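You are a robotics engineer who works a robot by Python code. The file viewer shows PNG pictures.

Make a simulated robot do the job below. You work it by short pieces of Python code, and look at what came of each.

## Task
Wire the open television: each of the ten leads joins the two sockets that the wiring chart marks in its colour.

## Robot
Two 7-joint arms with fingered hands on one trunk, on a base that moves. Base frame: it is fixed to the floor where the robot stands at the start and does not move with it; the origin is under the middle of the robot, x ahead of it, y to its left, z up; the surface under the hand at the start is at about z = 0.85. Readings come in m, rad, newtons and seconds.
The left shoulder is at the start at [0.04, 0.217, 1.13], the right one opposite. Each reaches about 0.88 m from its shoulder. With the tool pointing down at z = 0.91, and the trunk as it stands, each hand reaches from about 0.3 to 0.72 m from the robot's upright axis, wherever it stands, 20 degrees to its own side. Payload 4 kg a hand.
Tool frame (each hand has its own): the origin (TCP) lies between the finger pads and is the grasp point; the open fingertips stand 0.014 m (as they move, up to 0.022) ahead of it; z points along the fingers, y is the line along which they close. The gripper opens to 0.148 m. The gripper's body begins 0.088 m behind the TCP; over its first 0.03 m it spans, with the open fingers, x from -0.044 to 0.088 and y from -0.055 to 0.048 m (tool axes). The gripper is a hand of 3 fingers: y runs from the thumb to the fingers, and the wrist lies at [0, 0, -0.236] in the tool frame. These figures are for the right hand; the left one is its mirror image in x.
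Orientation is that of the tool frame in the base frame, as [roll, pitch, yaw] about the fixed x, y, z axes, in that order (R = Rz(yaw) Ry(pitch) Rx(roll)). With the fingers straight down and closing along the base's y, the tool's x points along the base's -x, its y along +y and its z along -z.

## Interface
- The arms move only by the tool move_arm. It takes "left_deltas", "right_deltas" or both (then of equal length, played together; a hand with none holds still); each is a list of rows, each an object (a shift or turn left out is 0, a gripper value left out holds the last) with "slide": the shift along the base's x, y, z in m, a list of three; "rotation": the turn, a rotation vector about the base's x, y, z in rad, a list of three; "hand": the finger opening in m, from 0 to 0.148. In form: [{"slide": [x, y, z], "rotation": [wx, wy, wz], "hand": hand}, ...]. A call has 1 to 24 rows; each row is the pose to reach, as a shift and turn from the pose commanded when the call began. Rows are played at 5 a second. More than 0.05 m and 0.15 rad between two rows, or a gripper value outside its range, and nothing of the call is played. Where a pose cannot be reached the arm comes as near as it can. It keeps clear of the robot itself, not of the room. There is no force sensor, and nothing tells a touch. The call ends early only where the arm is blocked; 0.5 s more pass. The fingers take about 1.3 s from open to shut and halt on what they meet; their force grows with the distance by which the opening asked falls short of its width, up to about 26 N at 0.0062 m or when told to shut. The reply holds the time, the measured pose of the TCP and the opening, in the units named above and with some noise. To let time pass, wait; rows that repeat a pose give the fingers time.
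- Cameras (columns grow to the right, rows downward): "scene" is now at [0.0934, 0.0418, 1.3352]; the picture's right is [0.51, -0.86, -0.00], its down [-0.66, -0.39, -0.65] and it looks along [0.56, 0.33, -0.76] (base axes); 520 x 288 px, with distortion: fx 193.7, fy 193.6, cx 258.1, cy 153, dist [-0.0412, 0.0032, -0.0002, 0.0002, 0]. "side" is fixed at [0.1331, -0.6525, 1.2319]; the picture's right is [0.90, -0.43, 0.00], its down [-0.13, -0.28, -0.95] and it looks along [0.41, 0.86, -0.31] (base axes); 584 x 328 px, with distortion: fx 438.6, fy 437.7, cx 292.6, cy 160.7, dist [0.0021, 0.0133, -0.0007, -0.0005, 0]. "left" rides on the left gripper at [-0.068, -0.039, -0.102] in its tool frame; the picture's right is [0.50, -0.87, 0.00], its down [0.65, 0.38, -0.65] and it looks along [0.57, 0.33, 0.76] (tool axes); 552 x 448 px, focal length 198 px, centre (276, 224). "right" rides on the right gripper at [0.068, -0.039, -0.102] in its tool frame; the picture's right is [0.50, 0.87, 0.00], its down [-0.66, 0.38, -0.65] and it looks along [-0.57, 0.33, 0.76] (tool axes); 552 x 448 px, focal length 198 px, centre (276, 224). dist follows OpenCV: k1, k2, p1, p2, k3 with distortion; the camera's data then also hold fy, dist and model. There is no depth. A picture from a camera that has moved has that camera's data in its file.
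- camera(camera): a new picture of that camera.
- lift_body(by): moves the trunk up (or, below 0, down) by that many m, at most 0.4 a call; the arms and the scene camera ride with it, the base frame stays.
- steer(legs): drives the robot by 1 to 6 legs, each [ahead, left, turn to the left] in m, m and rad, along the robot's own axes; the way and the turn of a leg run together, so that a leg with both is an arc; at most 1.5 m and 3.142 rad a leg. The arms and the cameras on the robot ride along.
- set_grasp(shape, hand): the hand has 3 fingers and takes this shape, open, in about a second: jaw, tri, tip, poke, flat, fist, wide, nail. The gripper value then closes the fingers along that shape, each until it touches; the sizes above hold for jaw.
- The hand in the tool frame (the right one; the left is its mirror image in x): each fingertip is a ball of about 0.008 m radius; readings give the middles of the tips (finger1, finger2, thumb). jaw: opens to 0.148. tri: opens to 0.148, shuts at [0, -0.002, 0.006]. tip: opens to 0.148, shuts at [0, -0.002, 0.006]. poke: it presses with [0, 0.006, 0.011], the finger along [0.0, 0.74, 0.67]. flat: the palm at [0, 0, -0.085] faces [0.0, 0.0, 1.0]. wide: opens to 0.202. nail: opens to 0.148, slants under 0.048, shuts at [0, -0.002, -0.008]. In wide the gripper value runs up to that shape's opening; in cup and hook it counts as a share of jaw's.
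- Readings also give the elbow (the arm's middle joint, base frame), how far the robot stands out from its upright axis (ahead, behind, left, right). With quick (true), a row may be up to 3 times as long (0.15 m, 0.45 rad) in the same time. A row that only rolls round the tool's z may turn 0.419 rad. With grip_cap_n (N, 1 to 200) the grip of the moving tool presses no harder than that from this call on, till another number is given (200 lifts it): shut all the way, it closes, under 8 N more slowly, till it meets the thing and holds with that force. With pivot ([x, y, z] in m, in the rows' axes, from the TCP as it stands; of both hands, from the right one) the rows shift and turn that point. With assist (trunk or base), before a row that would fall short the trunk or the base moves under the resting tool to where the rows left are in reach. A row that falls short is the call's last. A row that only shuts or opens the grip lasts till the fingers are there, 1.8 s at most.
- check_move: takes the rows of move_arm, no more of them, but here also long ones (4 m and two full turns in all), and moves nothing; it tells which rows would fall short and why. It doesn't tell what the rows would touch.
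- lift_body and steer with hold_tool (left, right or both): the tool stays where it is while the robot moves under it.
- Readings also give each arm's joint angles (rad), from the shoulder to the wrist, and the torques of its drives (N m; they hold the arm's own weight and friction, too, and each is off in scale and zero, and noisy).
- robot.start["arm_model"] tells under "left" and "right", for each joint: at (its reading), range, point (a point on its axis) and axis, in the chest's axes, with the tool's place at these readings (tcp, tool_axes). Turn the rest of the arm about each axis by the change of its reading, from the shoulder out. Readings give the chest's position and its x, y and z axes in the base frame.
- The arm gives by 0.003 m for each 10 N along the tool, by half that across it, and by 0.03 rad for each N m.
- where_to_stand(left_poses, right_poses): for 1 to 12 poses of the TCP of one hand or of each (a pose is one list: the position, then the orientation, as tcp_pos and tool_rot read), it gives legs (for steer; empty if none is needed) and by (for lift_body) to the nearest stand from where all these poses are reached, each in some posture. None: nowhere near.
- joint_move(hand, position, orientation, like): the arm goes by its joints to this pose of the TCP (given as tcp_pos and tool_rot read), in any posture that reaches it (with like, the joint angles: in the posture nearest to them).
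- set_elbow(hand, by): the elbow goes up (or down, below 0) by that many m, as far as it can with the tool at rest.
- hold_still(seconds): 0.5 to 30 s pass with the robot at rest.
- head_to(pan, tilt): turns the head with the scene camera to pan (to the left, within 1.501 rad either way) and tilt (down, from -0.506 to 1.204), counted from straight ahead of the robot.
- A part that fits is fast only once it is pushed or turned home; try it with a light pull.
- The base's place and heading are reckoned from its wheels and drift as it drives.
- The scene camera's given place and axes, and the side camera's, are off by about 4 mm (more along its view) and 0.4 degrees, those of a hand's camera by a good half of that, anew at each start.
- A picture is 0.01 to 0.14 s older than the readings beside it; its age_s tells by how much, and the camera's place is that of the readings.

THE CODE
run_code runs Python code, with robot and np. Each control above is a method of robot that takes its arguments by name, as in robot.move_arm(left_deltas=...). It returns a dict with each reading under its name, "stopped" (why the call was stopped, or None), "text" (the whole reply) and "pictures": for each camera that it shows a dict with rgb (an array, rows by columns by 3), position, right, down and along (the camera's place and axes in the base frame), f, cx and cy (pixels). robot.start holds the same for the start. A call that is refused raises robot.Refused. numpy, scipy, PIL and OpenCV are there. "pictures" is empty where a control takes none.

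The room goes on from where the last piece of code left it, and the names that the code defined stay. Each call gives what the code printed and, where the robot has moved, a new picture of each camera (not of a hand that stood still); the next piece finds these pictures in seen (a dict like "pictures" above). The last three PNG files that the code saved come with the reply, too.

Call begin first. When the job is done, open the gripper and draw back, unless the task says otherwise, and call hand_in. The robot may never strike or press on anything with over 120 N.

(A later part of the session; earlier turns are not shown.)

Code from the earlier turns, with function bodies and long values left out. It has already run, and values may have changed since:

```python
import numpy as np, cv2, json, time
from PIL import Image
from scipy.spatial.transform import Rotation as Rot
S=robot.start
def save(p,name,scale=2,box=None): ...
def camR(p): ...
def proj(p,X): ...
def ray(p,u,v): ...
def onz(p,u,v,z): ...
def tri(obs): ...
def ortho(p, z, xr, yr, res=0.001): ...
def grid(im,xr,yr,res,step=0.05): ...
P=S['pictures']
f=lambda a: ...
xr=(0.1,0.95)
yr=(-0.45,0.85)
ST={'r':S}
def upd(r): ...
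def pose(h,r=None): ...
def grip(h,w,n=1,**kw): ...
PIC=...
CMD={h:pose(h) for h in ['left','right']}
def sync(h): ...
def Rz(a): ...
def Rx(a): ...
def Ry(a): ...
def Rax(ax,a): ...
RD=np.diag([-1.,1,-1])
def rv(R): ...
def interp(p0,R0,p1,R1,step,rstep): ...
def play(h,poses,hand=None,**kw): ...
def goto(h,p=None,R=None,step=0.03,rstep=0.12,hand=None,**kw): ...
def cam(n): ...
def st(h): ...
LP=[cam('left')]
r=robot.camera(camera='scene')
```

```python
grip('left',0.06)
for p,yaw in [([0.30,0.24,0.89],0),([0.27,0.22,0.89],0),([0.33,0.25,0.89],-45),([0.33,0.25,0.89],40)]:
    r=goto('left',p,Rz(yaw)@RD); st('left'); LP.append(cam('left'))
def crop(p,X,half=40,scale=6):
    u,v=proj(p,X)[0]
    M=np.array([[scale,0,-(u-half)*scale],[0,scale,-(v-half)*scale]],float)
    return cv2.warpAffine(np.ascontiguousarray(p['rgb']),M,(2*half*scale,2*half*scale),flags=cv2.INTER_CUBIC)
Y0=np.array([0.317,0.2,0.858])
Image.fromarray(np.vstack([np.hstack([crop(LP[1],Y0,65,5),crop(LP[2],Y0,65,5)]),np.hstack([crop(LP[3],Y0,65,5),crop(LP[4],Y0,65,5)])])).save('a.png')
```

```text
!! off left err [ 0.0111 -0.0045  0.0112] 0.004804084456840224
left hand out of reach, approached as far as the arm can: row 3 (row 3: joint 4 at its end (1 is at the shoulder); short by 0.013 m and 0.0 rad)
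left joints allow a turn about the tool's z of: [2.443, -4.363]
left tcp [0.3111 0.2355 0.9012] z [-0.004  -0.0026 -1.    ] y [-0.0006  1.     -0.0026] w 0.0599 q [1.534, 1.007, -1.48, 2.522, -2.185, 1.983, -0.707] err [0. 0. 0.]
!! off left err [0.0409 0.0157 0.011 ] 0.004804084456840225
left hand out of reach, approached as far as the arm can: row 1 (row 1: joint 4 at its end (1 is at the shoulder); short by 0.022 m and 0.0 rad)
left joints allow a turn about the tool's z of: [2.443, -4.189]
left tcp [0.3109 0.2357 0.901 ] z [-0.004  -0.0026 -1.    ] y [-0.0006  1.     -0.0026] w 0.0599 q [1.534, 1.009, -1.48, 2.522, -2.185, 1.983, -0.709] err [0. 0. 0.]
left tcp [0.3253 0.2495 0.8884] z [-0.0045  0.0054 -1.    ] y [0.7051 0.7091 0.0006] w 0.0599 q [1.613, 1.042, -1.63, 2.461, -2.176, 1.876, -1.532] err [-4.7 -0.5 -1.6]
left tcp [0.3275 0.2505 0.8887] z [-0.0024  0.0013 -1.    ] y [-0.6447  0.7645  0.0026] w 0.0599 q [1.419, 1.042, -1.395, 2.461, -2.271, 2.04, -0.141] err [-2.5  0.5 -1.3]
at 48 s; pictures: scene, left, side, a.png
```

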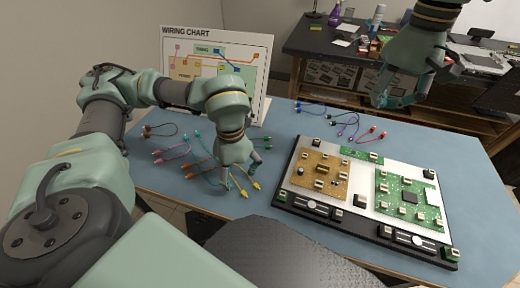

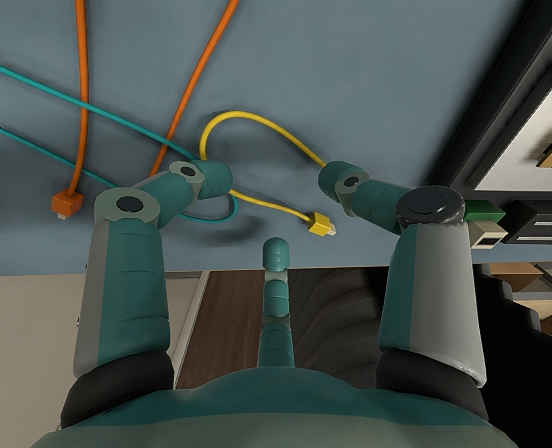

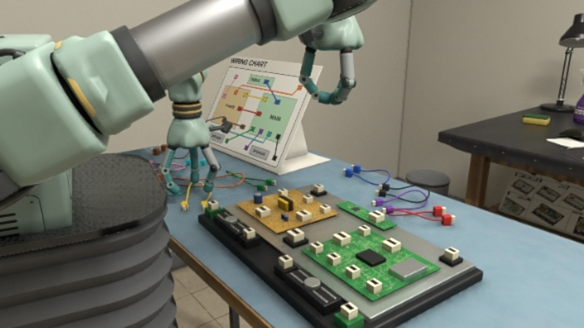

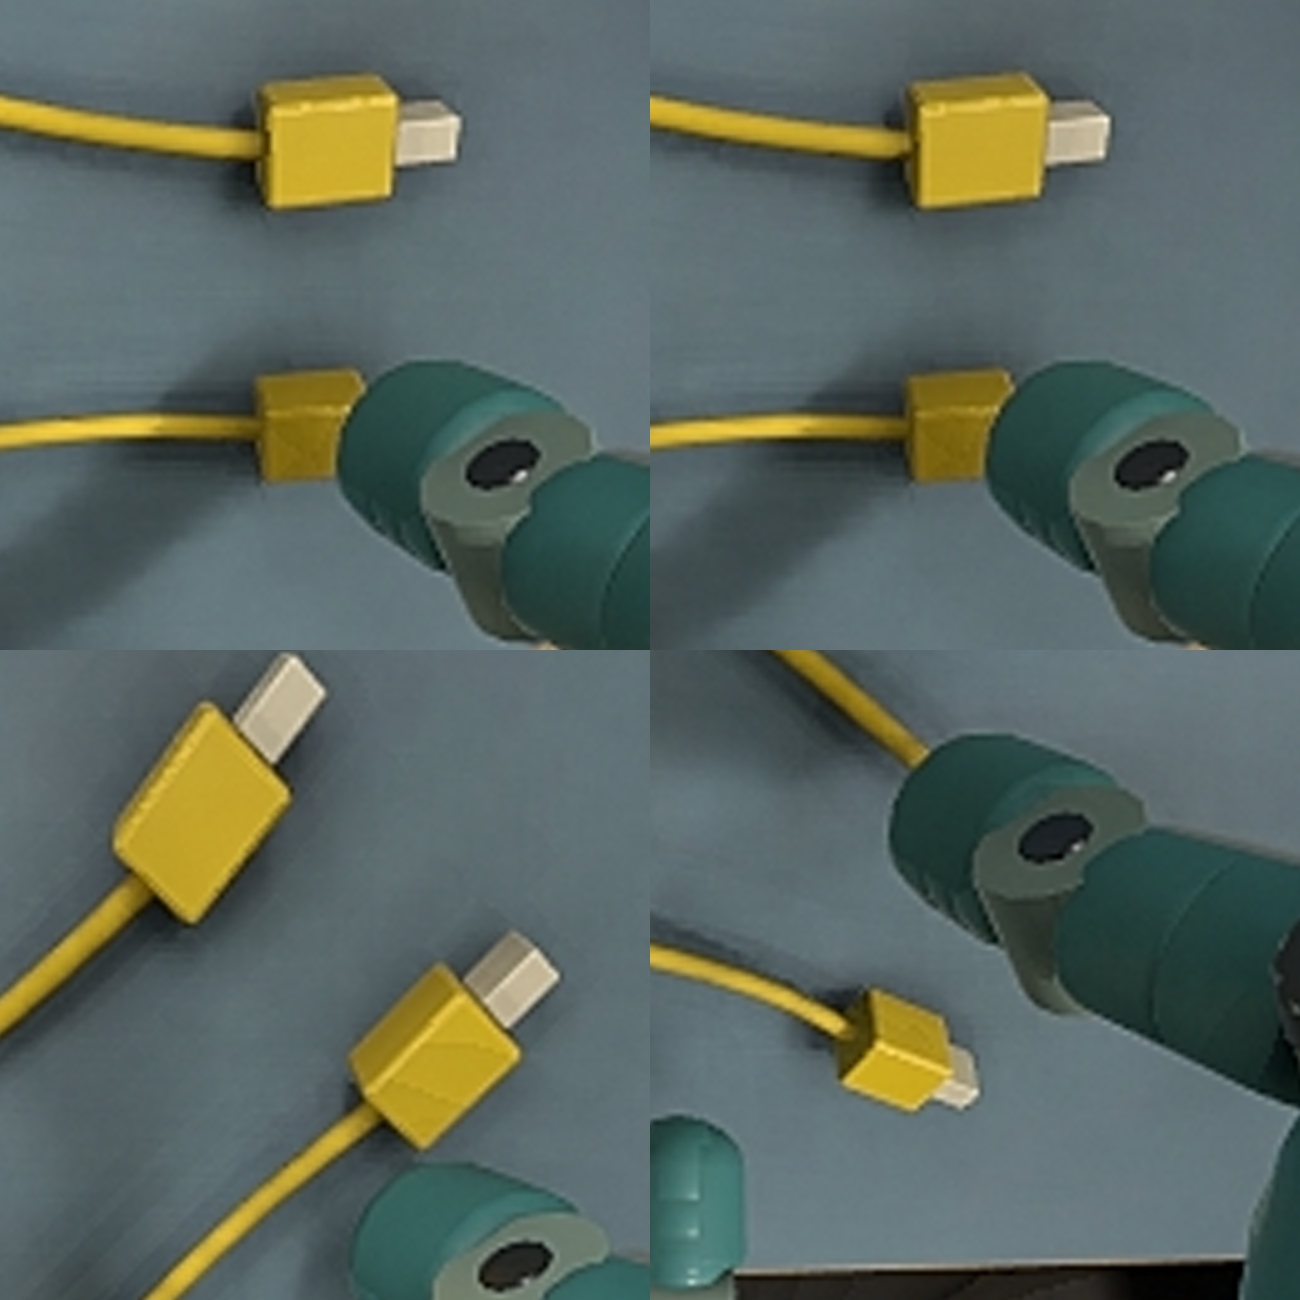

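```python
def uncrop(p,X,half,scale,x,y):
    u,v=proj(p,X)[0]; return (p,u-half+x/scale,v-half+y/scale)
o1=lambda x,y:uncrop(LP[1],Y0,65,5,x,y); o3=lambda x,y:uncrop(LP[3],Y0,65,5,x,y-650); o4=lambda x,y:uncrop(LP[4],Y0,65,5,x-650,y-650)
o0=lambda x,y:(LP[0],f(x),f(y))
A=[tri([o1(264,103),o3(113,848),o0(877,393)]),tri([o1(396,92),o3(207,703),o0(931,392)]),tri([o1(389,197),o3(292,795),o0(929,432)]),tri([o1(272,210),o3(192,925),o0(880,435)])]
for a in A: print(a)
A=np.array([a[0] for a in A]); print([np.linalg.norm(A[i]-A[(i+1)%4])*1000 for i in range(4)])
B=[tri([o3(357,1093),o4(871,1044),o0(881,519)]),tri([o3(445,962+3),o4(950,1073)]),tri([o3(522,1055),o4(918,1111),o0(925,547)]),tri([o3(424,1150),o4(838,1077),o0(884,550)])]
for a in B: print(a)
print('bottom',tri([o1(257,375),o3(349,1056),o4(872,989)]))
N=[tri([o1(460,117),o3(292,652)]),tri([o1(457,158),o3(328,692)]),tri([o1(397,165),o3(277,767)])]
for a in N: print(a)
```

```text
(array([0.3454, 0.1953, 0.8518]), [array([1. , 1.2]), array([-0.1,  0.9]), array([-0.4, -1.2])])
(array([0.3388, 0.1798, 0.8559]), [array([1.3, 1.3]), array([-0.3,  2.8]), array([ 0.1, -1.9])])
(array([0.3266, 0.1851, 0.8531]), [array([0.6, 0.9]), array([-0.2,  2.1]), array([ 0.4, -1.4])])
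(array([0.334 , 0.2   , 0.8551]), [array([0.6, 0.5]), array([0.1, 0.8]), array([-0.2, -0.8])])
[np.float64(17.33174678071567), np.float64(13.65785671073286), np.float64(16.741689094992807), np.float64(12.73601972066078)]
(array([0.3072, 0.2128, 0.8617]), [array([0.9, 2.7]), array([ 3., -4.]), array([0.5, 2.4])])
(array([0.3012, 0.1966, 0.8607]), [array([2.8, 4.8]), array([ 2.7, -2.7])])
(array([0.2918, 0.202 , 0.8638]), [array([-1.9,  1.4]), array([ 0.3, -1. ]), array([1.5, 0.9])])
(array([0.2964, 0.2168, 0.8614]), [array([-0.3,  1. ]), array([ 1.2, -2. ]), array([0.6, 1.5])])
bottom (array([0.3077, 0.2122, 0.8485]), [array([2.3, 2.5]), array([-1. ,  2.1]), array([ 1.2, -2.8])])
(array([0.3306, 0.1724, 0.8478]), [array([ 0.3, -0.5]), array([0.2, 0.7])])
(array([0.3254, 0.1745, 0.8472]), [array([ 0.1, -0.2]), array([0.1, 0.2])])
(array([0.3287, 0.1824, 0.8474]), [array([-0.1,  0.1]), array([-0. , -0.2])])
at 48 s; pictures: none, as the robot has not moved
```

```python
AM=S['arm_model']
ARM={h:dict(at=np.array(AM[h]['at']),lo=np.array(AM[h]['range'])[:,0],hi=np.array(AM[h]['range'])[:,1],pt=np.array(AM[h]['point']),ax=np.array(AM[h]['axis'])/np.linalg.norm(AM[h]['axis'],axis=1)[:,None],tcp=np.array(AM[h]['tcp']),R=np.array(AM[h]['tool_axes']).T) for h in AM}
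def rodr(a,t):
    K=np.array([[0,-a[2],a[1]],[a[2],0,-a[0]],[-a[1],a[0],0]]); return np.eye(3)+np.sin(t)*K+(1-np.cos(t))*K@K
def chest(r=None):
    r=r or ST['r']; return np.array(r['chest position']),np.array(r['chest axes']).T
def fk(h,q,ch=None):
    a=ARM[h]; t,R=ch or chest(); R=R.copy(); t=t.copy(); pts=[];axs=[]
    for i in range(7):
        pts.append(R@a['pt'][i]+t); axs.append(R@a['ax'][i])
        Ri=rodr(a['ax'][i],q[i]-a['at'][i]); t=t+R@(a['pt'][i]-Ri@a['pt'][i]); R=R@Ri
    return R@a['tcp']+t,R@a['R'],np.array(pts),np.array(axs)
for h in ['left','right']:
    p,R,_,_=fk(h,ST['r'][h+'_joint angles']); pm,Rm=pose(h); print(h,p-pm,rv(R@Rm.T))
    p,R,_,_=fk(h,S[h+'_joint angles'],chest(S)); pm,Rm=pose(h,S); print(h,p-pm,rv(R@Rm.T))
    print(np.round(fk(h,np.zeros(7))[2],3),np.round(fk(h,np.zeros(7))[3],3),fk(h,np.zeros(7))[0])
print(chest())
# finger geometry from right camera, tool frame
camT=dict(position=np.array([0.068,-0.039,-0.102]),right=np.array([0.5,0.866,0]),down=np.array([-0.657,0.379,-0.652]),along=np.array([-0.565,0.326,0.758]),f=198.4,cx=276,cy=224)
er=np.array([0.866,0.5,0]); n=np.array([0.5,-0.866,0])
def fing(u,v,off):
    d=ray(camT,u,v); s=(off-n@camT['position'])/(n@d); X=camT['position']+s*d; return np.array([X@er,X[2]])
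print('tip',fing(296,200,0),'dip',fing(319,192,0.008),'pip',fing(366,214,0.011),'mcp',fing(415,370,0.011))
print('nail tip',fing(850-552,660-448,0),'dip',fing(877-552,642-448,0.008),'pip',fing(923-552,657-448,0.011))
save(PIC['jaw'],'a.png',4,(130,150,440,400)); save(PIC['nail'],'b.png',4,(130,150,440,400))
```

```text
left [-0.0052 -0.0007  0.002 ] [ 0.0007 -0.0056  0.0012]
left [-0.0042 -0.0009  0.0018] [ 0.0014 -0.0049  0.0004]
[[0.04  0.147 1.129]
 [0.04  0.217 1.129]
 [0.04  0.217 1.019]
 [0.07  0.217 0.764]
 [0.04  0.217 0.675]
 [0.04  0.217 0.486]
 [0.04  0.217 0.431]] [[-0.    -1.     0.   ]
 [ 1.     0.     0.   ]
 [-0.     0.     1.   ]
 [ 0.    -1.     0.   ]
 [-0.     0.     1.   ]
 [-0.    -0.866  0.5  ]
 [-0.     0.     1.   ]] [0.04   0.2171 0.2502]
right [-0.0054 -0.0008  0.0024] [ 0.0014 -0.0033  0.0023]
right [-0.0046  0.0004  0.0022] [ 0.0007 -0.0038  0.0028]
[[ 0.04  -0.146  1.129]
 [ 0.04  -0.216  1.129]
 [ 0.04  -0.216  1.019]
 [ 0.07  -0.216  0.764]
 [ 0.04  -0.216  0.675]
 [ 0.04  -0.216  0.486]
 [ 0.04  -0.216  0.431]] [[-0.    -1.     0.   ]
 [-1.     0.    -0.   ]
 [ 0.    -0.    -1.   ]
 [ 0.    -1.     0.   ]
 [ 0.     0.    -1.   ]
 [ 0.    -0.866 -0.5  ]
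 [ 0.     0.    -1.   ]] [ 0.0397 -0.2157  0.2503]
(array([0.0048, 0.0023, 1.1282]), array([[ 1.    ,  0.    ,  0.0043],
       [ 0.    ,  1.    ,  0.0014],
       [-0.0043, -0.0014,  1.    ]]))
tip [0.015  0.0039] dip [ 0.0312 -0.011 ] pip [ 0.0458 -0.0428] mcp [ 0.0394 -0.0907]
nail tip [ 0.0152 -0.0089] dip [ 0.0338 -0.0151] pip [ 0.0482 -0.0413]
at 48 s; pictures: a.png, b.png
```

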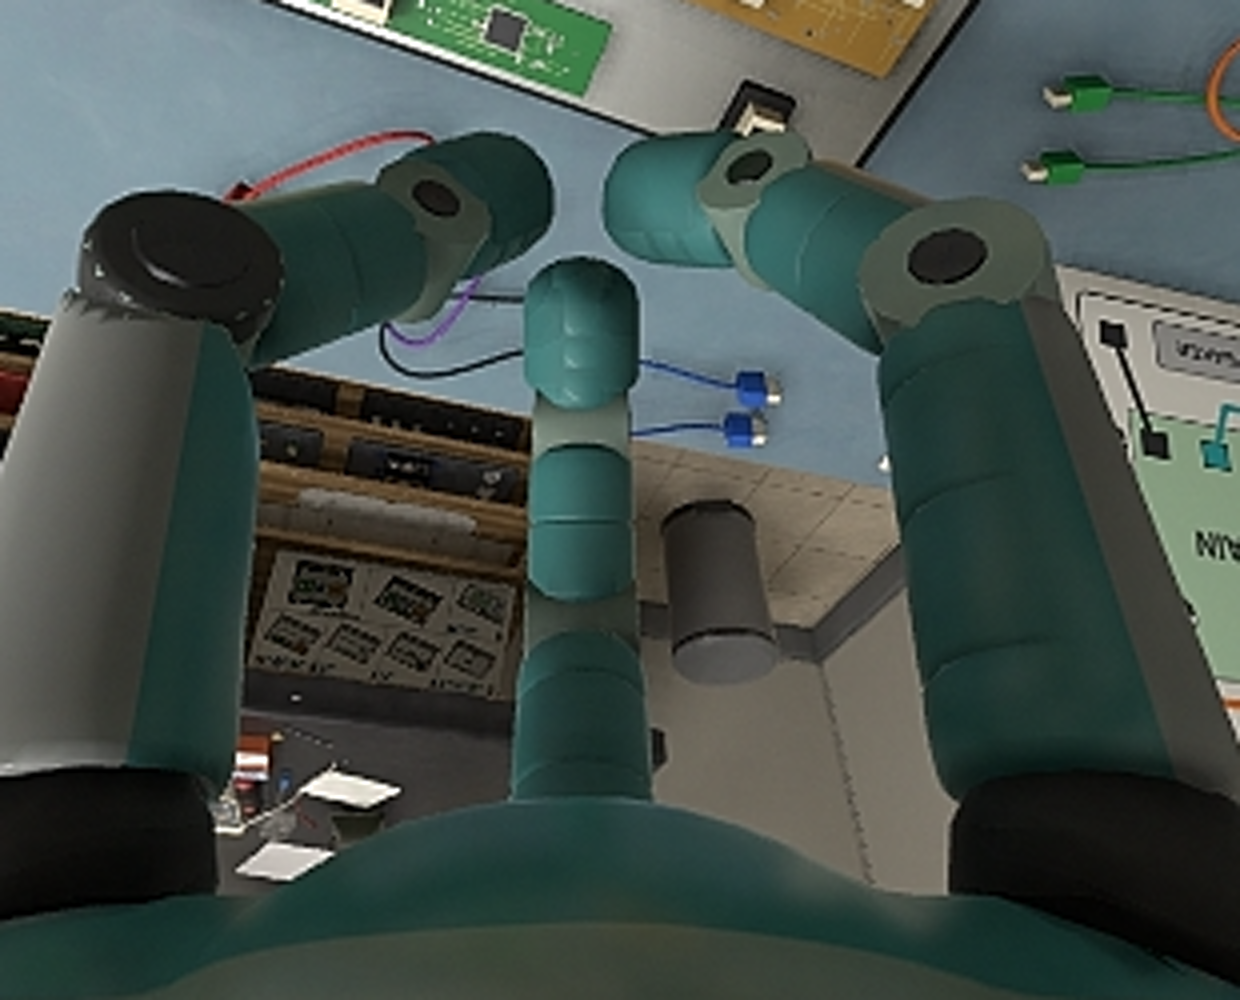

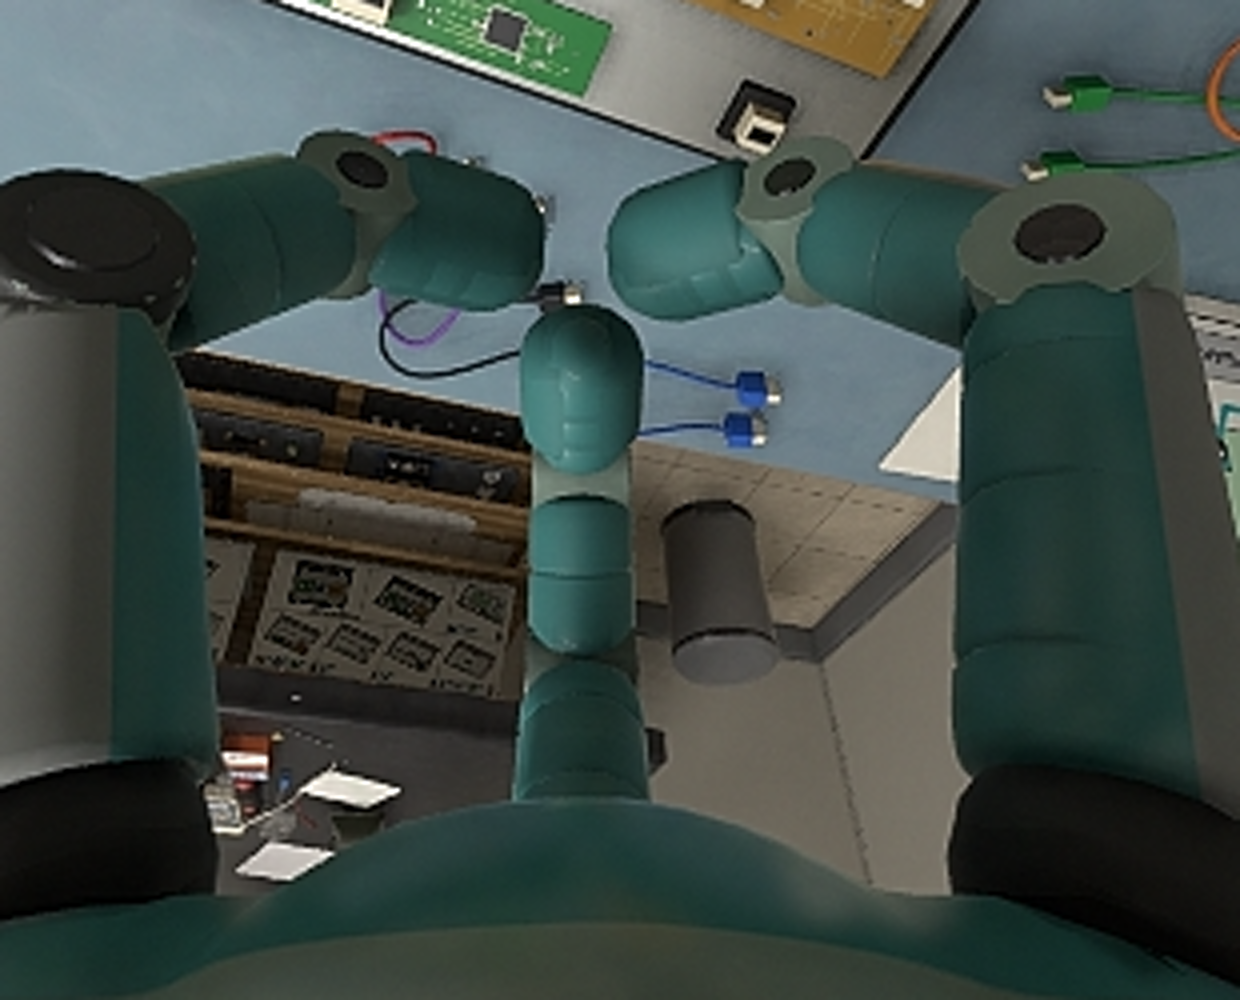

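```python
r=goto('left',[0.36,0.36,1.08],RD); st('left')
ps=[robot.camera(camera='right') for i in range(6)]
print(ps[0].keys())
for r in ps: 
    p=r['pictures']['right']; print(p['position'],p['along'],p['right'])
print(np.abs(ps[0]['pictures']['right']['rgb'].astype(float)-ps[1]['pictures']['right']['rgb']).mean())
for i in range(4):
    r=upd(robot.hold_still(seconds=0.5)); print(r['right_tcp_pos'],r['right_tool_rot'],r['right_joint angles'],r['right_joint torques'])
    p=cam('right'); print('   ',p['position'],p['along'])
```

```text
left tcp [0.3565 0.3605 1.0791] z [-0.      0.0026 -1.    ] y [-0.0016  1.      0.0026] w 0.0599 q [2.094, 1.206, -1.545, 2.061, -2.133, 2.496, -1.614] err [-3.5  0.5 -0.9]
dict_keys(['stopped', 'text', 'taken', 'pictures'])
[ 0.4517 -0.0477  1.1975] [ 0.564   0.3253 -0.759 ] [-0.4995  0.8663  0.0002]
[ 0.4517 -0.0477  1.1975] [ 0.564   0.3253 -0.759 ] [-0.4995  0.8663  0.0002]
[ 0.4517 -0.0477  1.1975] [ 0.564   0.3253 -0.759 ] [-0.4995  0.8663  0.0002]
[ 0.4517 -0.0477  1.1975] [ 0.564   0.3253 -0.759 ] [-0.4995  0.8663  0.0002]
[ 0.4517 -0.0477  1.1975] [ 0.564   0.3253 -0.759 ] [-0.4995  0.8663  0.0002]
[ 0.4517 -0.0477  1.1975] [ 0.564   0.3253 -0.759 ] [-0.4995  0.8663  0.0002]
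1.1588137292960663
[0.5202, -0.0085, 1.0954] [-3.141, -0.002, 3.141] [2.009, 0.161, -1.628, 1.265, -1.888, 2.117, 1.965] [24.84, 1.56, 6.54, -3.26, 0.11, 0.16, 0.08]
    [ 0.4516 -0.0477  1.1976] [ 0.564   0.3253 -0.7589]
[0.5202, -0.0085, 1.0954] [-3.141, -0.002, 3.141] [2.009, 0.161, -1.628, 1.265, -1.888, 2.117, 1.965] [24.63, 1.76, 6.66, -3.75, 0.12, 0.11, 0.11]
    [ 0.4516 -0.0477  1.1976] [ 0.564   0.3253 -0.7589]
[0.5202, -0.0085, 1.0954] [-3.141, -0.002, 3.141] [2.009, 0.161, -1.628, 1.265, -1.888, 2.117, 1.965] [24.45, 1.65, 6.68, -3.27, 0.1, 0.11, 0.07]
    [ 0.4516 -0.0477  1.1976] [ 0.564   0.3253 -0.7589]
[0.5202, -0.0084, 1.0954] [-3.141, -0.002, 3.141] [2.009, 0.161, -1.628, 1.265, -1.888, 2.117, 1.965] [24.24, 1.56, 6.46, -3.35, 0.06, 0.15, 0.06]
    [ 0.4517 -0.0477  1.1976] [ 0.564   0.3253 -0.7589]
at 53 s; pictures: scene, left, side
```

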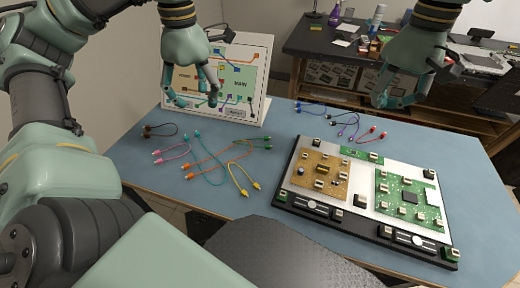

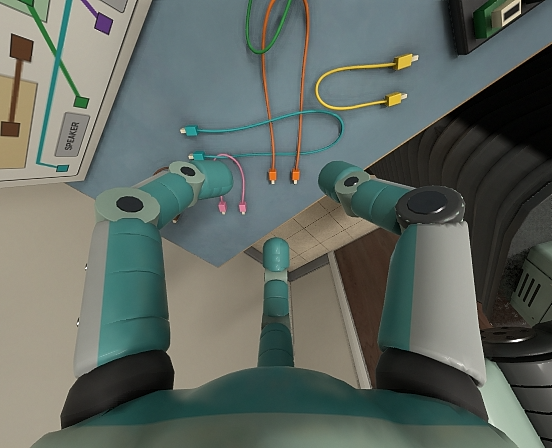

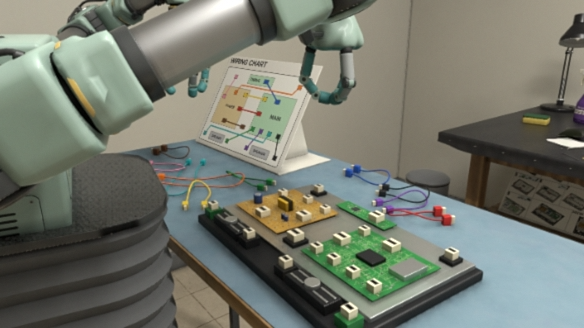

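```python
save(cam('side'),'chart.png',7,(185,50,335,180))
def mv(h,p=None,R=None,**kw):
    sync(h); return goto(h,p,R,**kw)
def shot(h):
    p=dict(cam(h)); p['tcp'],p['Rt']=pose(h); p['h']=h; p['tips']=np.array(ST['r'][h+'_fingertips']); p['q']=ST['r'][h+'_joint angles']; return p
upd(robot.set_grasp(shape='jaw',hand='right')); grip('right',0.02)
RS=[]
def camover(h,xy,z,R):
    off=np.array([0.068 if h=='right' else -0.068,-0.039,-0.102]); 
    return np.array([xy[0],xy[1],z])-R@off
plan=[((0.40,-0.22),1.09,Rz(0)@RD),((0.38,-0.05),1.07,Rz(-40)@RD),((0.36,0.02),1.08,Rz(-10)@RD),((0.50,-0.02),1.06,Rz(30)@RD),((0.50,-0.22),1.06,Rz(60)@RD),
      ((0.56,-0.26),1.10,Rz(100)@RD),((0.58,-0.12),1.08,Rz(150)@RD),((0.56,0.05),1.07,Rz(190)@RD),((0.50,-0.10),1.16,Ry(-20)@Rz(150)@RD),((0.44,-0.2),1.14,Rx(20)@Rz(90)@RD),((0.45,-0.10),1.2,Ry(25)@Rz(-10)@RD)]
for xy,z,R in plan:
    p=camover('right',xy,z,R); 
    r=mv('right',p,R,step=0.04,rstep=0.14); upd(robot.hold_still(seconds=0.5)); st('right'); RS.append(shot('right'))
def mosaic(ims,n):
    ims=list(ims)
    while len(ims)%n: ims.append(np.zeros_like(ims[0]))
    return np.vstack([np.hstack(ims[i:i+n]) for i in range(0,len(ims),n)])
Image.fromarray(mosaic([p['rgb'][:300] for p in RS],3)).save('a.png')
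```

```text
right tcp [ 0.4669 -0.1804  0.9891] z [-0.004  -0.0006 -1.    ] y [ 0.0006  1.     -0.0006] w 0.0188 q [1.848, 0.689, -1.646, 1.869, -1.979, 1.96, 2.107] err [-1.1  0.6  1.1]
right tcp [ 0.4579 -0.0643  0.9667] z [ 0.0028 -0.0044 -1.    ] y [ 0.6408  0.7677 -0.0016] w 0.0188 q [1.714, 0.41, -1.518, 1.827, -2.096, 2.019, 3.023] err [ 0.7403 -0.4662 -1.3   ]
right tcp [0.4341 0.0461 0.9768] z [ 0.0014  0.0024 -1.    ] y [0.1796 0.9837 0.0026] w 0.0188 q [1.756, 0.129, -1.532, 1.689, -2.028, 1.965, 2.676] err [ 0.3608 -0.4994 -1.2   ]
right tcp [0.5397 0.0487 0.9606] z [-0.0034 -0.0001 -1.    ] y [-0.5035  0.864   0.0016] w 0.0188 q [1.778, 0.033, -1.696, 1.218, -1.923, 1.854, 1.623] err [0.3103 0.925  2.6   ]
right tcp [ 0.4998 -0.1438  0.9576] z [ 0.0053  0.0039 -1.    ] y [-0.8647  0.5023 -0.0026] w 0.0188 q [1.848, 0.562, -1.772, 1.744, -1.908, 1.78, 1.119] err [-0.425  -2.1897 -0.4   ]
right tcp [ 0.5108 -0.1986  0.9964] z [-0.0047  0.0002 -1.    ] y [-0.984  -0.1778  0.0046] w 0.0188 q [1.979, 0.646, -1.861, 1.679, -1.824, 1.817, 0.227] err [ 1.0156  1.2054 -1.6   ]
right tcp [ 0.5003 -0.1191  0.9793] z [ 0.0065 -0.0008 -1.    ] y [-0.5003 -0.8658 -0.0026] w 0.0188 q [1.948, 0.487, -1.852, 1.707, -1.787, 1.721, -0.422] err [-1.3103  0.675   1.3   ]
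right tcp [ 0.5008 -0.001   0.969 ] z [-0.0055 -0.0036 -1.    ] y [ 0.1741 -0.9847  0.0026] w 0.0188 q [1.909, 0.185, -1.833, 1.52, -1.731, 1.682, -0.995] err [ 0.9946 -0.7844  1.    ]
right tcp [ 0.4619 -0.1007  1.0354] z [ 0.3457 -0.002  -0.9383] y [-0.4699 -0.8659 -0.1713] w 0.0188 q [2.091, 0.529, -1.765, 2.112, -2.018, 1.686, 0.003] err [ 0.6762 -0.925  -1.9405]
right tcp [ 0.401  -0.1002  1.0675] z [ 0.005   0.3419 -0.9397] y [-1.      0.0028 -0.0043] w 0.0188 q [1.902, 0.744, -1.442, 2.054, -1.639, 1.702, 0.85] err [0.     1.0148 0.0913]
right tcp [ 0.4746 -0.0733  1.0771] z [-0.4232 -0.0003 -0.906 ] y [ 0.1559  0.9851 -0.0732] w 0.0188 q [2.009, 0.236, -1.847, 1.175, -1.649, 2.358, 1.801] err [0.8766 0.1006 0.7069]
at 83 s; pictures: scene, right, side, chart.png, a.png
```

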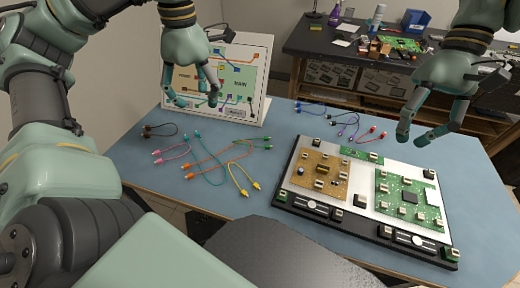

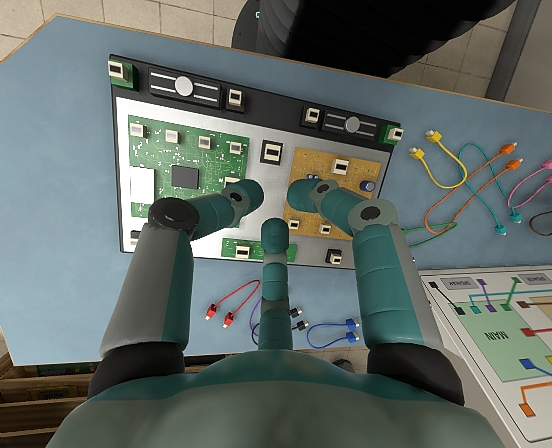

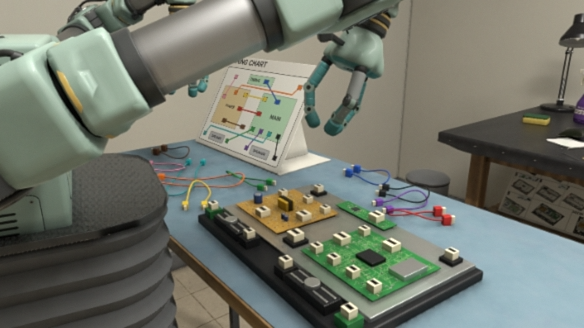

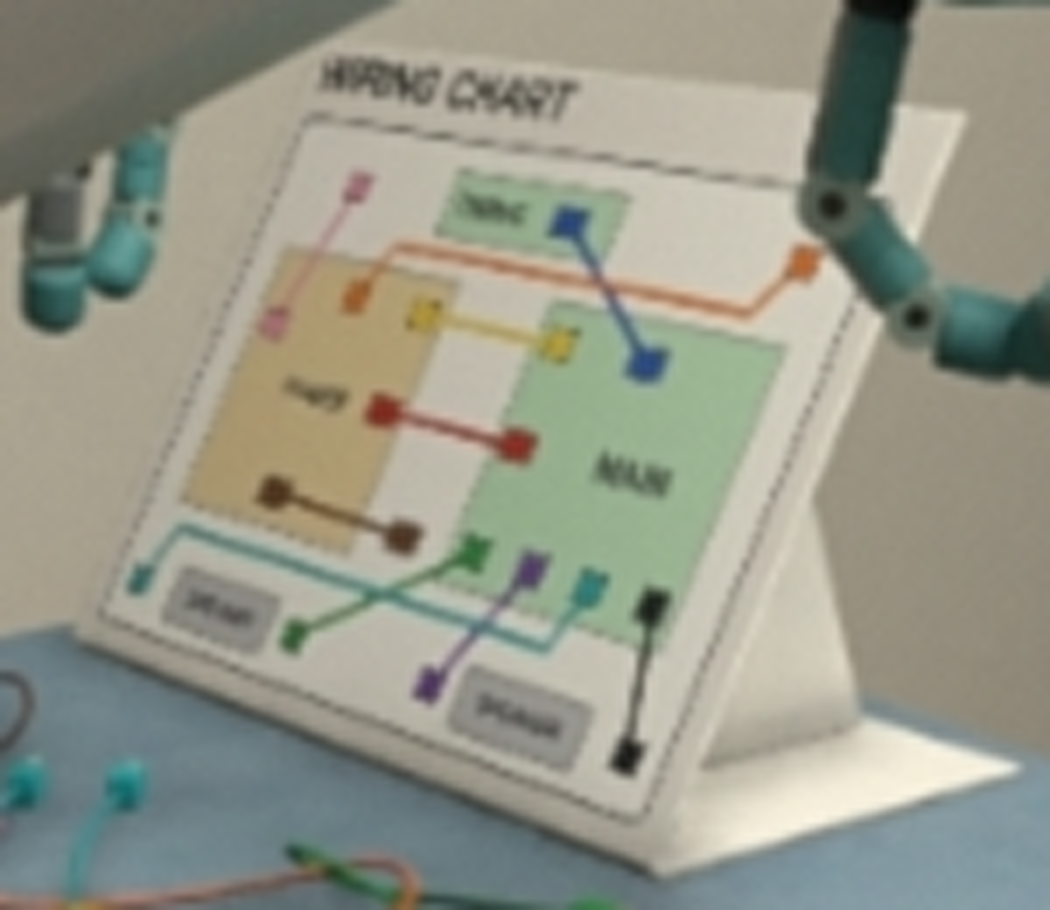

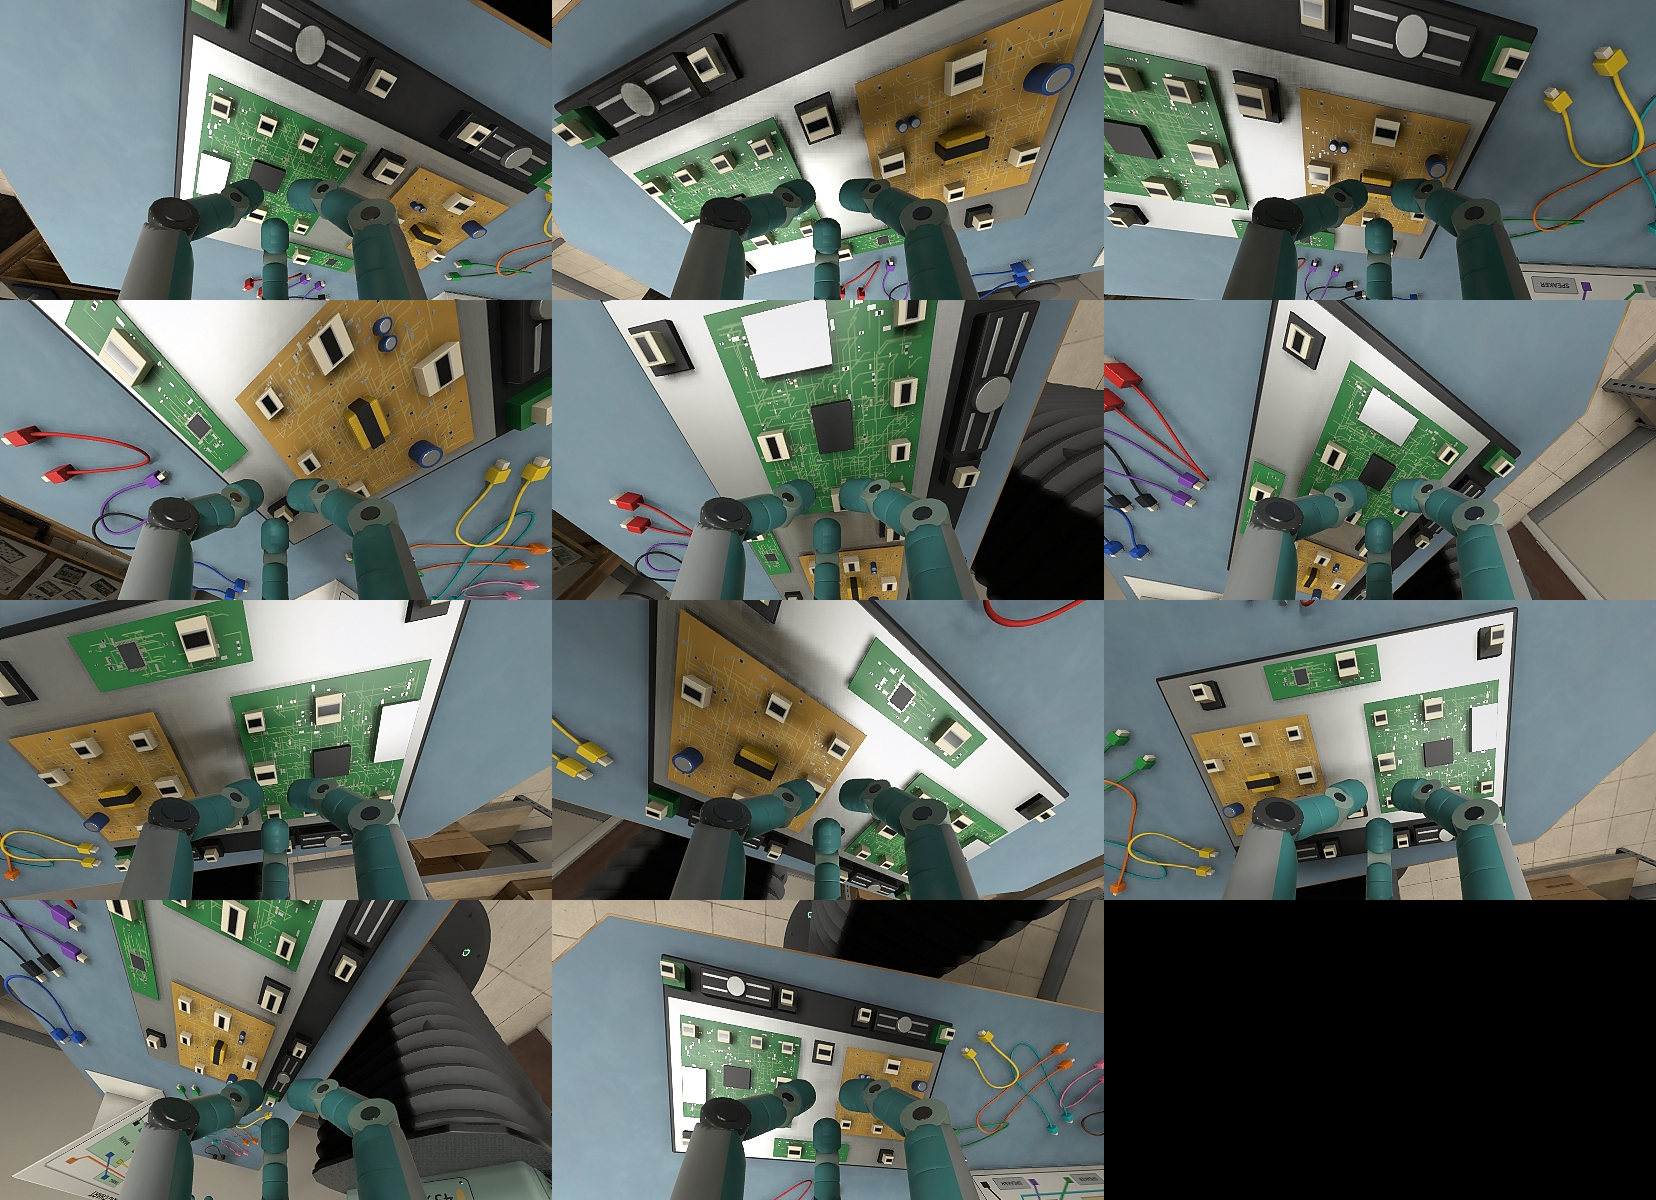

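```python
xr=(0.28,0.68); yr=(-0.34,0.18); res=0.0005
a=grid(ortho(RS[10],0.897,xr,yr,res),xr,yr,res); b=grid(ortho(RS[8],0.897,xr,yr,res),xr,yr,res)
Image.fromarray(a).save('a.png'); Image.fromarray(b).save('b.png')
```

```text
at 83 s; pictures: a.png, b.png
```

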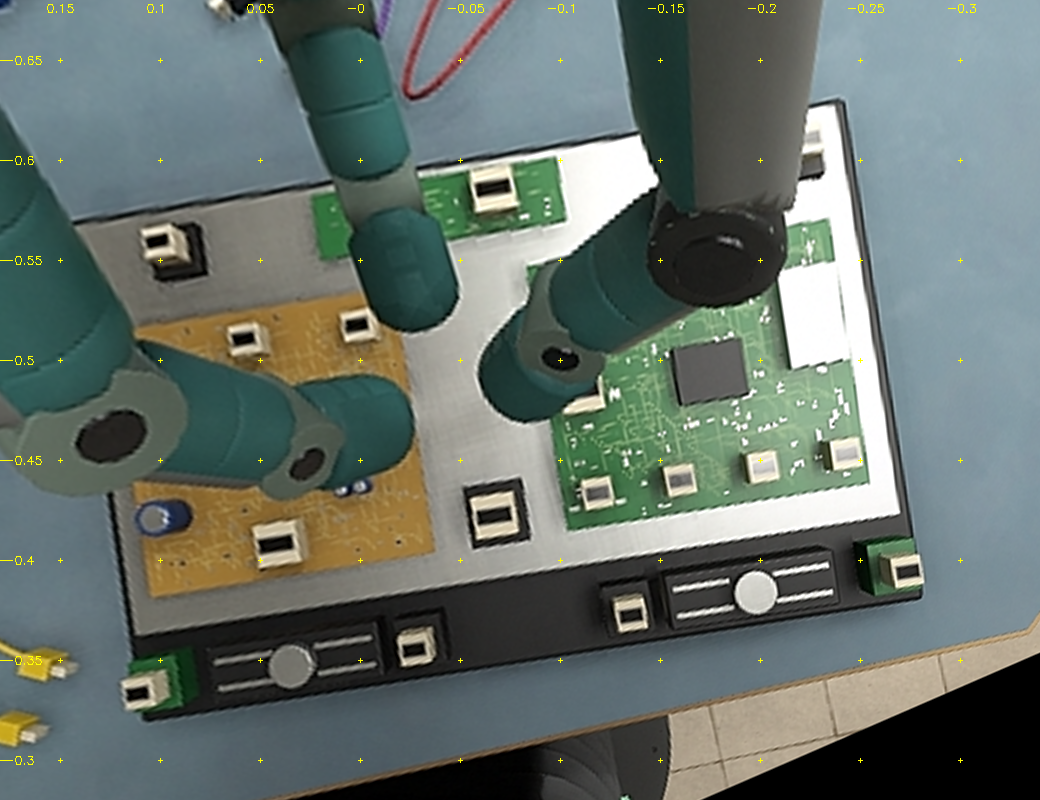

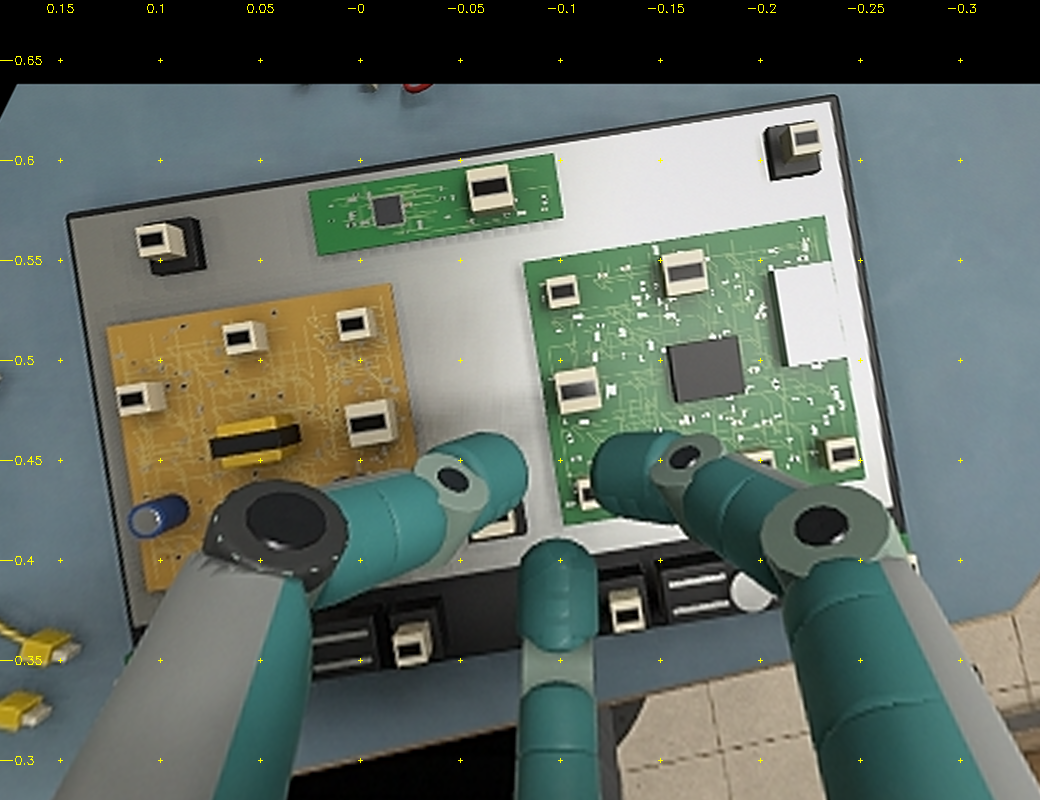

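```python
from scipy.optimize import least_squares
SK0={'pinkA':(0.5595,0.1035),'pinkB':(0.4805,0.1145),'orangeA':(0.511,0.061),'orangeB':(0.6105,-0.223),'yellowA':(0.5175,0.0035),'yellowB':(0.5345,-0.1015),
'blueA':(0.5865,-0.065),'blueB':(0.544,-0.163),'redA':(0.468,-0.004),'redB':(0.485,-0.1085),'brownA':(0.408,0.0425),'brownB':(0.4225,-0.066),'greenA':(0.4335,-0.1175),'greenB':(0.356,-0.026),
'purpleA':(0.44,-0.1595),'purpleB':(0.374,-0.1345),'tealA':(0.447,-0.201),'tealB':(0.3325,0.1125),'blackA':(0.4535,-0.2425),'blackB':(0.3945,-0.2725)}
SK={k:np.array([v[0],v[1],0.897]) for k,v in SK0.items()}
TVYAW=9.2
def wide(k): return k.rstrip('AB') in ('red','blue','brown')
def patch(p,X,yaw,half=0.016,res=0.0002):
    n=int(round(half/res)); a=(np.arange(-n,n+1))*res
    R=Rz(yaw); rr,cc=np.meshgrid(a,a,indexing='ij')
    W=X+(-rr.ravel())[:,None]*R[:,0]+(-cc.ravel())[:,None]*R[:,1]
    uv=proj(p,W).astype(np.float32)
    return cv2.remap(np.ascontiguousarray(p['rgb']),uv[:,0].reshape(rr.shape),uv[:,1].reshape(rr.shape),cv2.INTER_CUBIC)
def slot_t(w,blur,res=0.0002):
    L,Wd=(0.0165,0.0066) if w else (0.0103,0.0056)
    nx=int((L/2+0.0018)/res); ny=int((Wd/2+0.003)/res)
    yy,xx=np.meshgrid(np.arange(-ny-20,ny+21)*res,np.arange(-nx-20,nx+21)*res,indexing='ij')
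    t=1-((abs(xx)<L/2)&(abs(yy)<Wd/2)).astype(np.float32)
    return cv2.GaussianBlur(t,(0,0),blur/res)[20:-20,20:-20]
def findslot(p,X,w,yaw,half=0.018,res=0.0002):
    uv=proj(p,X)[0]
    if not(6<uv[0]<p['rgb'].shape[1]-6 and 6<uv[1]<p['rgb'].shape[0]-6): return None
    d=X-p['position']; 
    if -d[2]/np.linalg.norm(d)<0.45: return None
    im=patch(p,X,yaw,half,res); g=im.astype(np.float32).mean(2)
    t=slot_t(w,0.45*(d@p['along'])/p['f'])
    m=cv2.matchTemplate(g,t,cv2.TM_CCOEFF_NORMED); _,sc,_,(c,r)=cv2.minMaxLoc(m)
    n=g.shape[0]//2; rr=(r+t.shape[0]//2-n)*res; cc=(c+t.shape[1]//2-n)*res; R=Rz(yaw)
    W=X-rr*R[:,0]-cc*R[:,1]
    return proj(p,W)[0],sc,W
def detect(p,SK,yaw,thr=0.85,half=0.018):
    out={}
    for k,X in SK.items():
        r=findslot(p,X,wide(k),yaw,half)
        if r is not None and r[1]>thr: out[k]=r
    return out
DET=[detect(p,SK,TVYAW) for p in RS]
for d in DET: print(len(d),np.mean([v[2]-SK[k] for k,v in d.items()],0)*1000,np.std([v[2]-SK[k] for k,v in d.items()],0)*1000,np.round([v[1] for v in d.values()],2))
for p in RS[:4]: print(p['Rt'].T@(p['position']-p['tcp']),rv(p['Rt'].T@camR(p)))
Image.fromarray(mosaic([patch(RS[i],SK[k],TVYAW,0.016,0.0001) for i,k in [(3,'redA'),(3,'yellowA'),(4,'purpleA'),(4,'blueB'),(1,'brownA'),(1,'brownB'),(6,'yellowB'),(6,'blueA')]],4)).save('a.png')
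```

```text
12 [ 0.9634 -0.8401  0.    ] [0.4744 0.9972 0.    ] [0.94 0.96 0.98 0.9  0.96 0.96 0.91 0.93 0.92 0.9  0.92 0.89]
14 [ 1.7267 -0.9215  0.    ] [0.4147 0.83   0.    ] [0.94 0.92 0.93 0.88 0.97 0.95 0.95 0.95 0.88 0.88 0.89 0.9  0.93 0.91]
8 [-0.6931 -0.5681  0.    ] [3.8341 0.9337 0.    ] [0.95 0.91 0.95 0.96 0.93 0.88 1.   0.91]
4 [ 0.4748 -0.4296  0.    ] [0.2302 0.8106 0.    ] [0.91 0.91 0.93 0.95]
7 [ 1.5969 -0.0308  0.    ] [1.0511 0.5194 0.    ] [0.87 0.95 0.94 0.96 0.91 0.92 0.9 ]
7 [ 1.9923 -0.864   0.    ] [0.6432 0.4859 0.    ] [0.9  0.96 0.97 0.96 0.94 0.92 0.94]
10 [ 1.9676 -1.1401  0.    ] [0.9428 1.006  0.    ] [0.92 0.93 0.92 0.93 0.95 0.93 0.96 0.96 0.94 0.94]
10 [0.2188 0.4001 0.    ] [0.5116 1.2595 0.    ] [0.9  0.9  0.94 0.89 0.93 0.96 0.94 0.95 0.95 0.93]
13 [-0.013   0.4654  0.    ] [0.6726 0.4978 0.    ] [0.93 0.93 0.93 0.9  0.93 0.91 0.95 0.94 0.96 0.93 0.93 0.94 0.93]
12 [ 1.8835 -2.1431  0.    ] [0.901  0.8685 0.    ] [0.95 0.93 0.95 0.95 0.97 0.96 0.97 0.96 0.92 0.94 0.92 0.93]
13 [-0.205  -1.1397  0.    ] [0.5639 0.6197 0.    ] [0.95 0.95 0.94 0.97 0.97 0.96 0.9  0.94 0.92 0.92 0.94 0.92 0.91]
[ 0.0671 -0.0382 -0.1011] [-0.6457 -0.3752  0.9992]
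[ 0.0675 -0.0373 -0.1022] [-0.6465 -0.375   1.0019]
[ 0.0668 -0.0382 -0.1008] [-0.6421 -0.3711  0.9987]
[ 0.0686 -0.0388 -0.1012] [-0.6471 -0.3729  0.9989]
at 83 s; pictures: a.png
```

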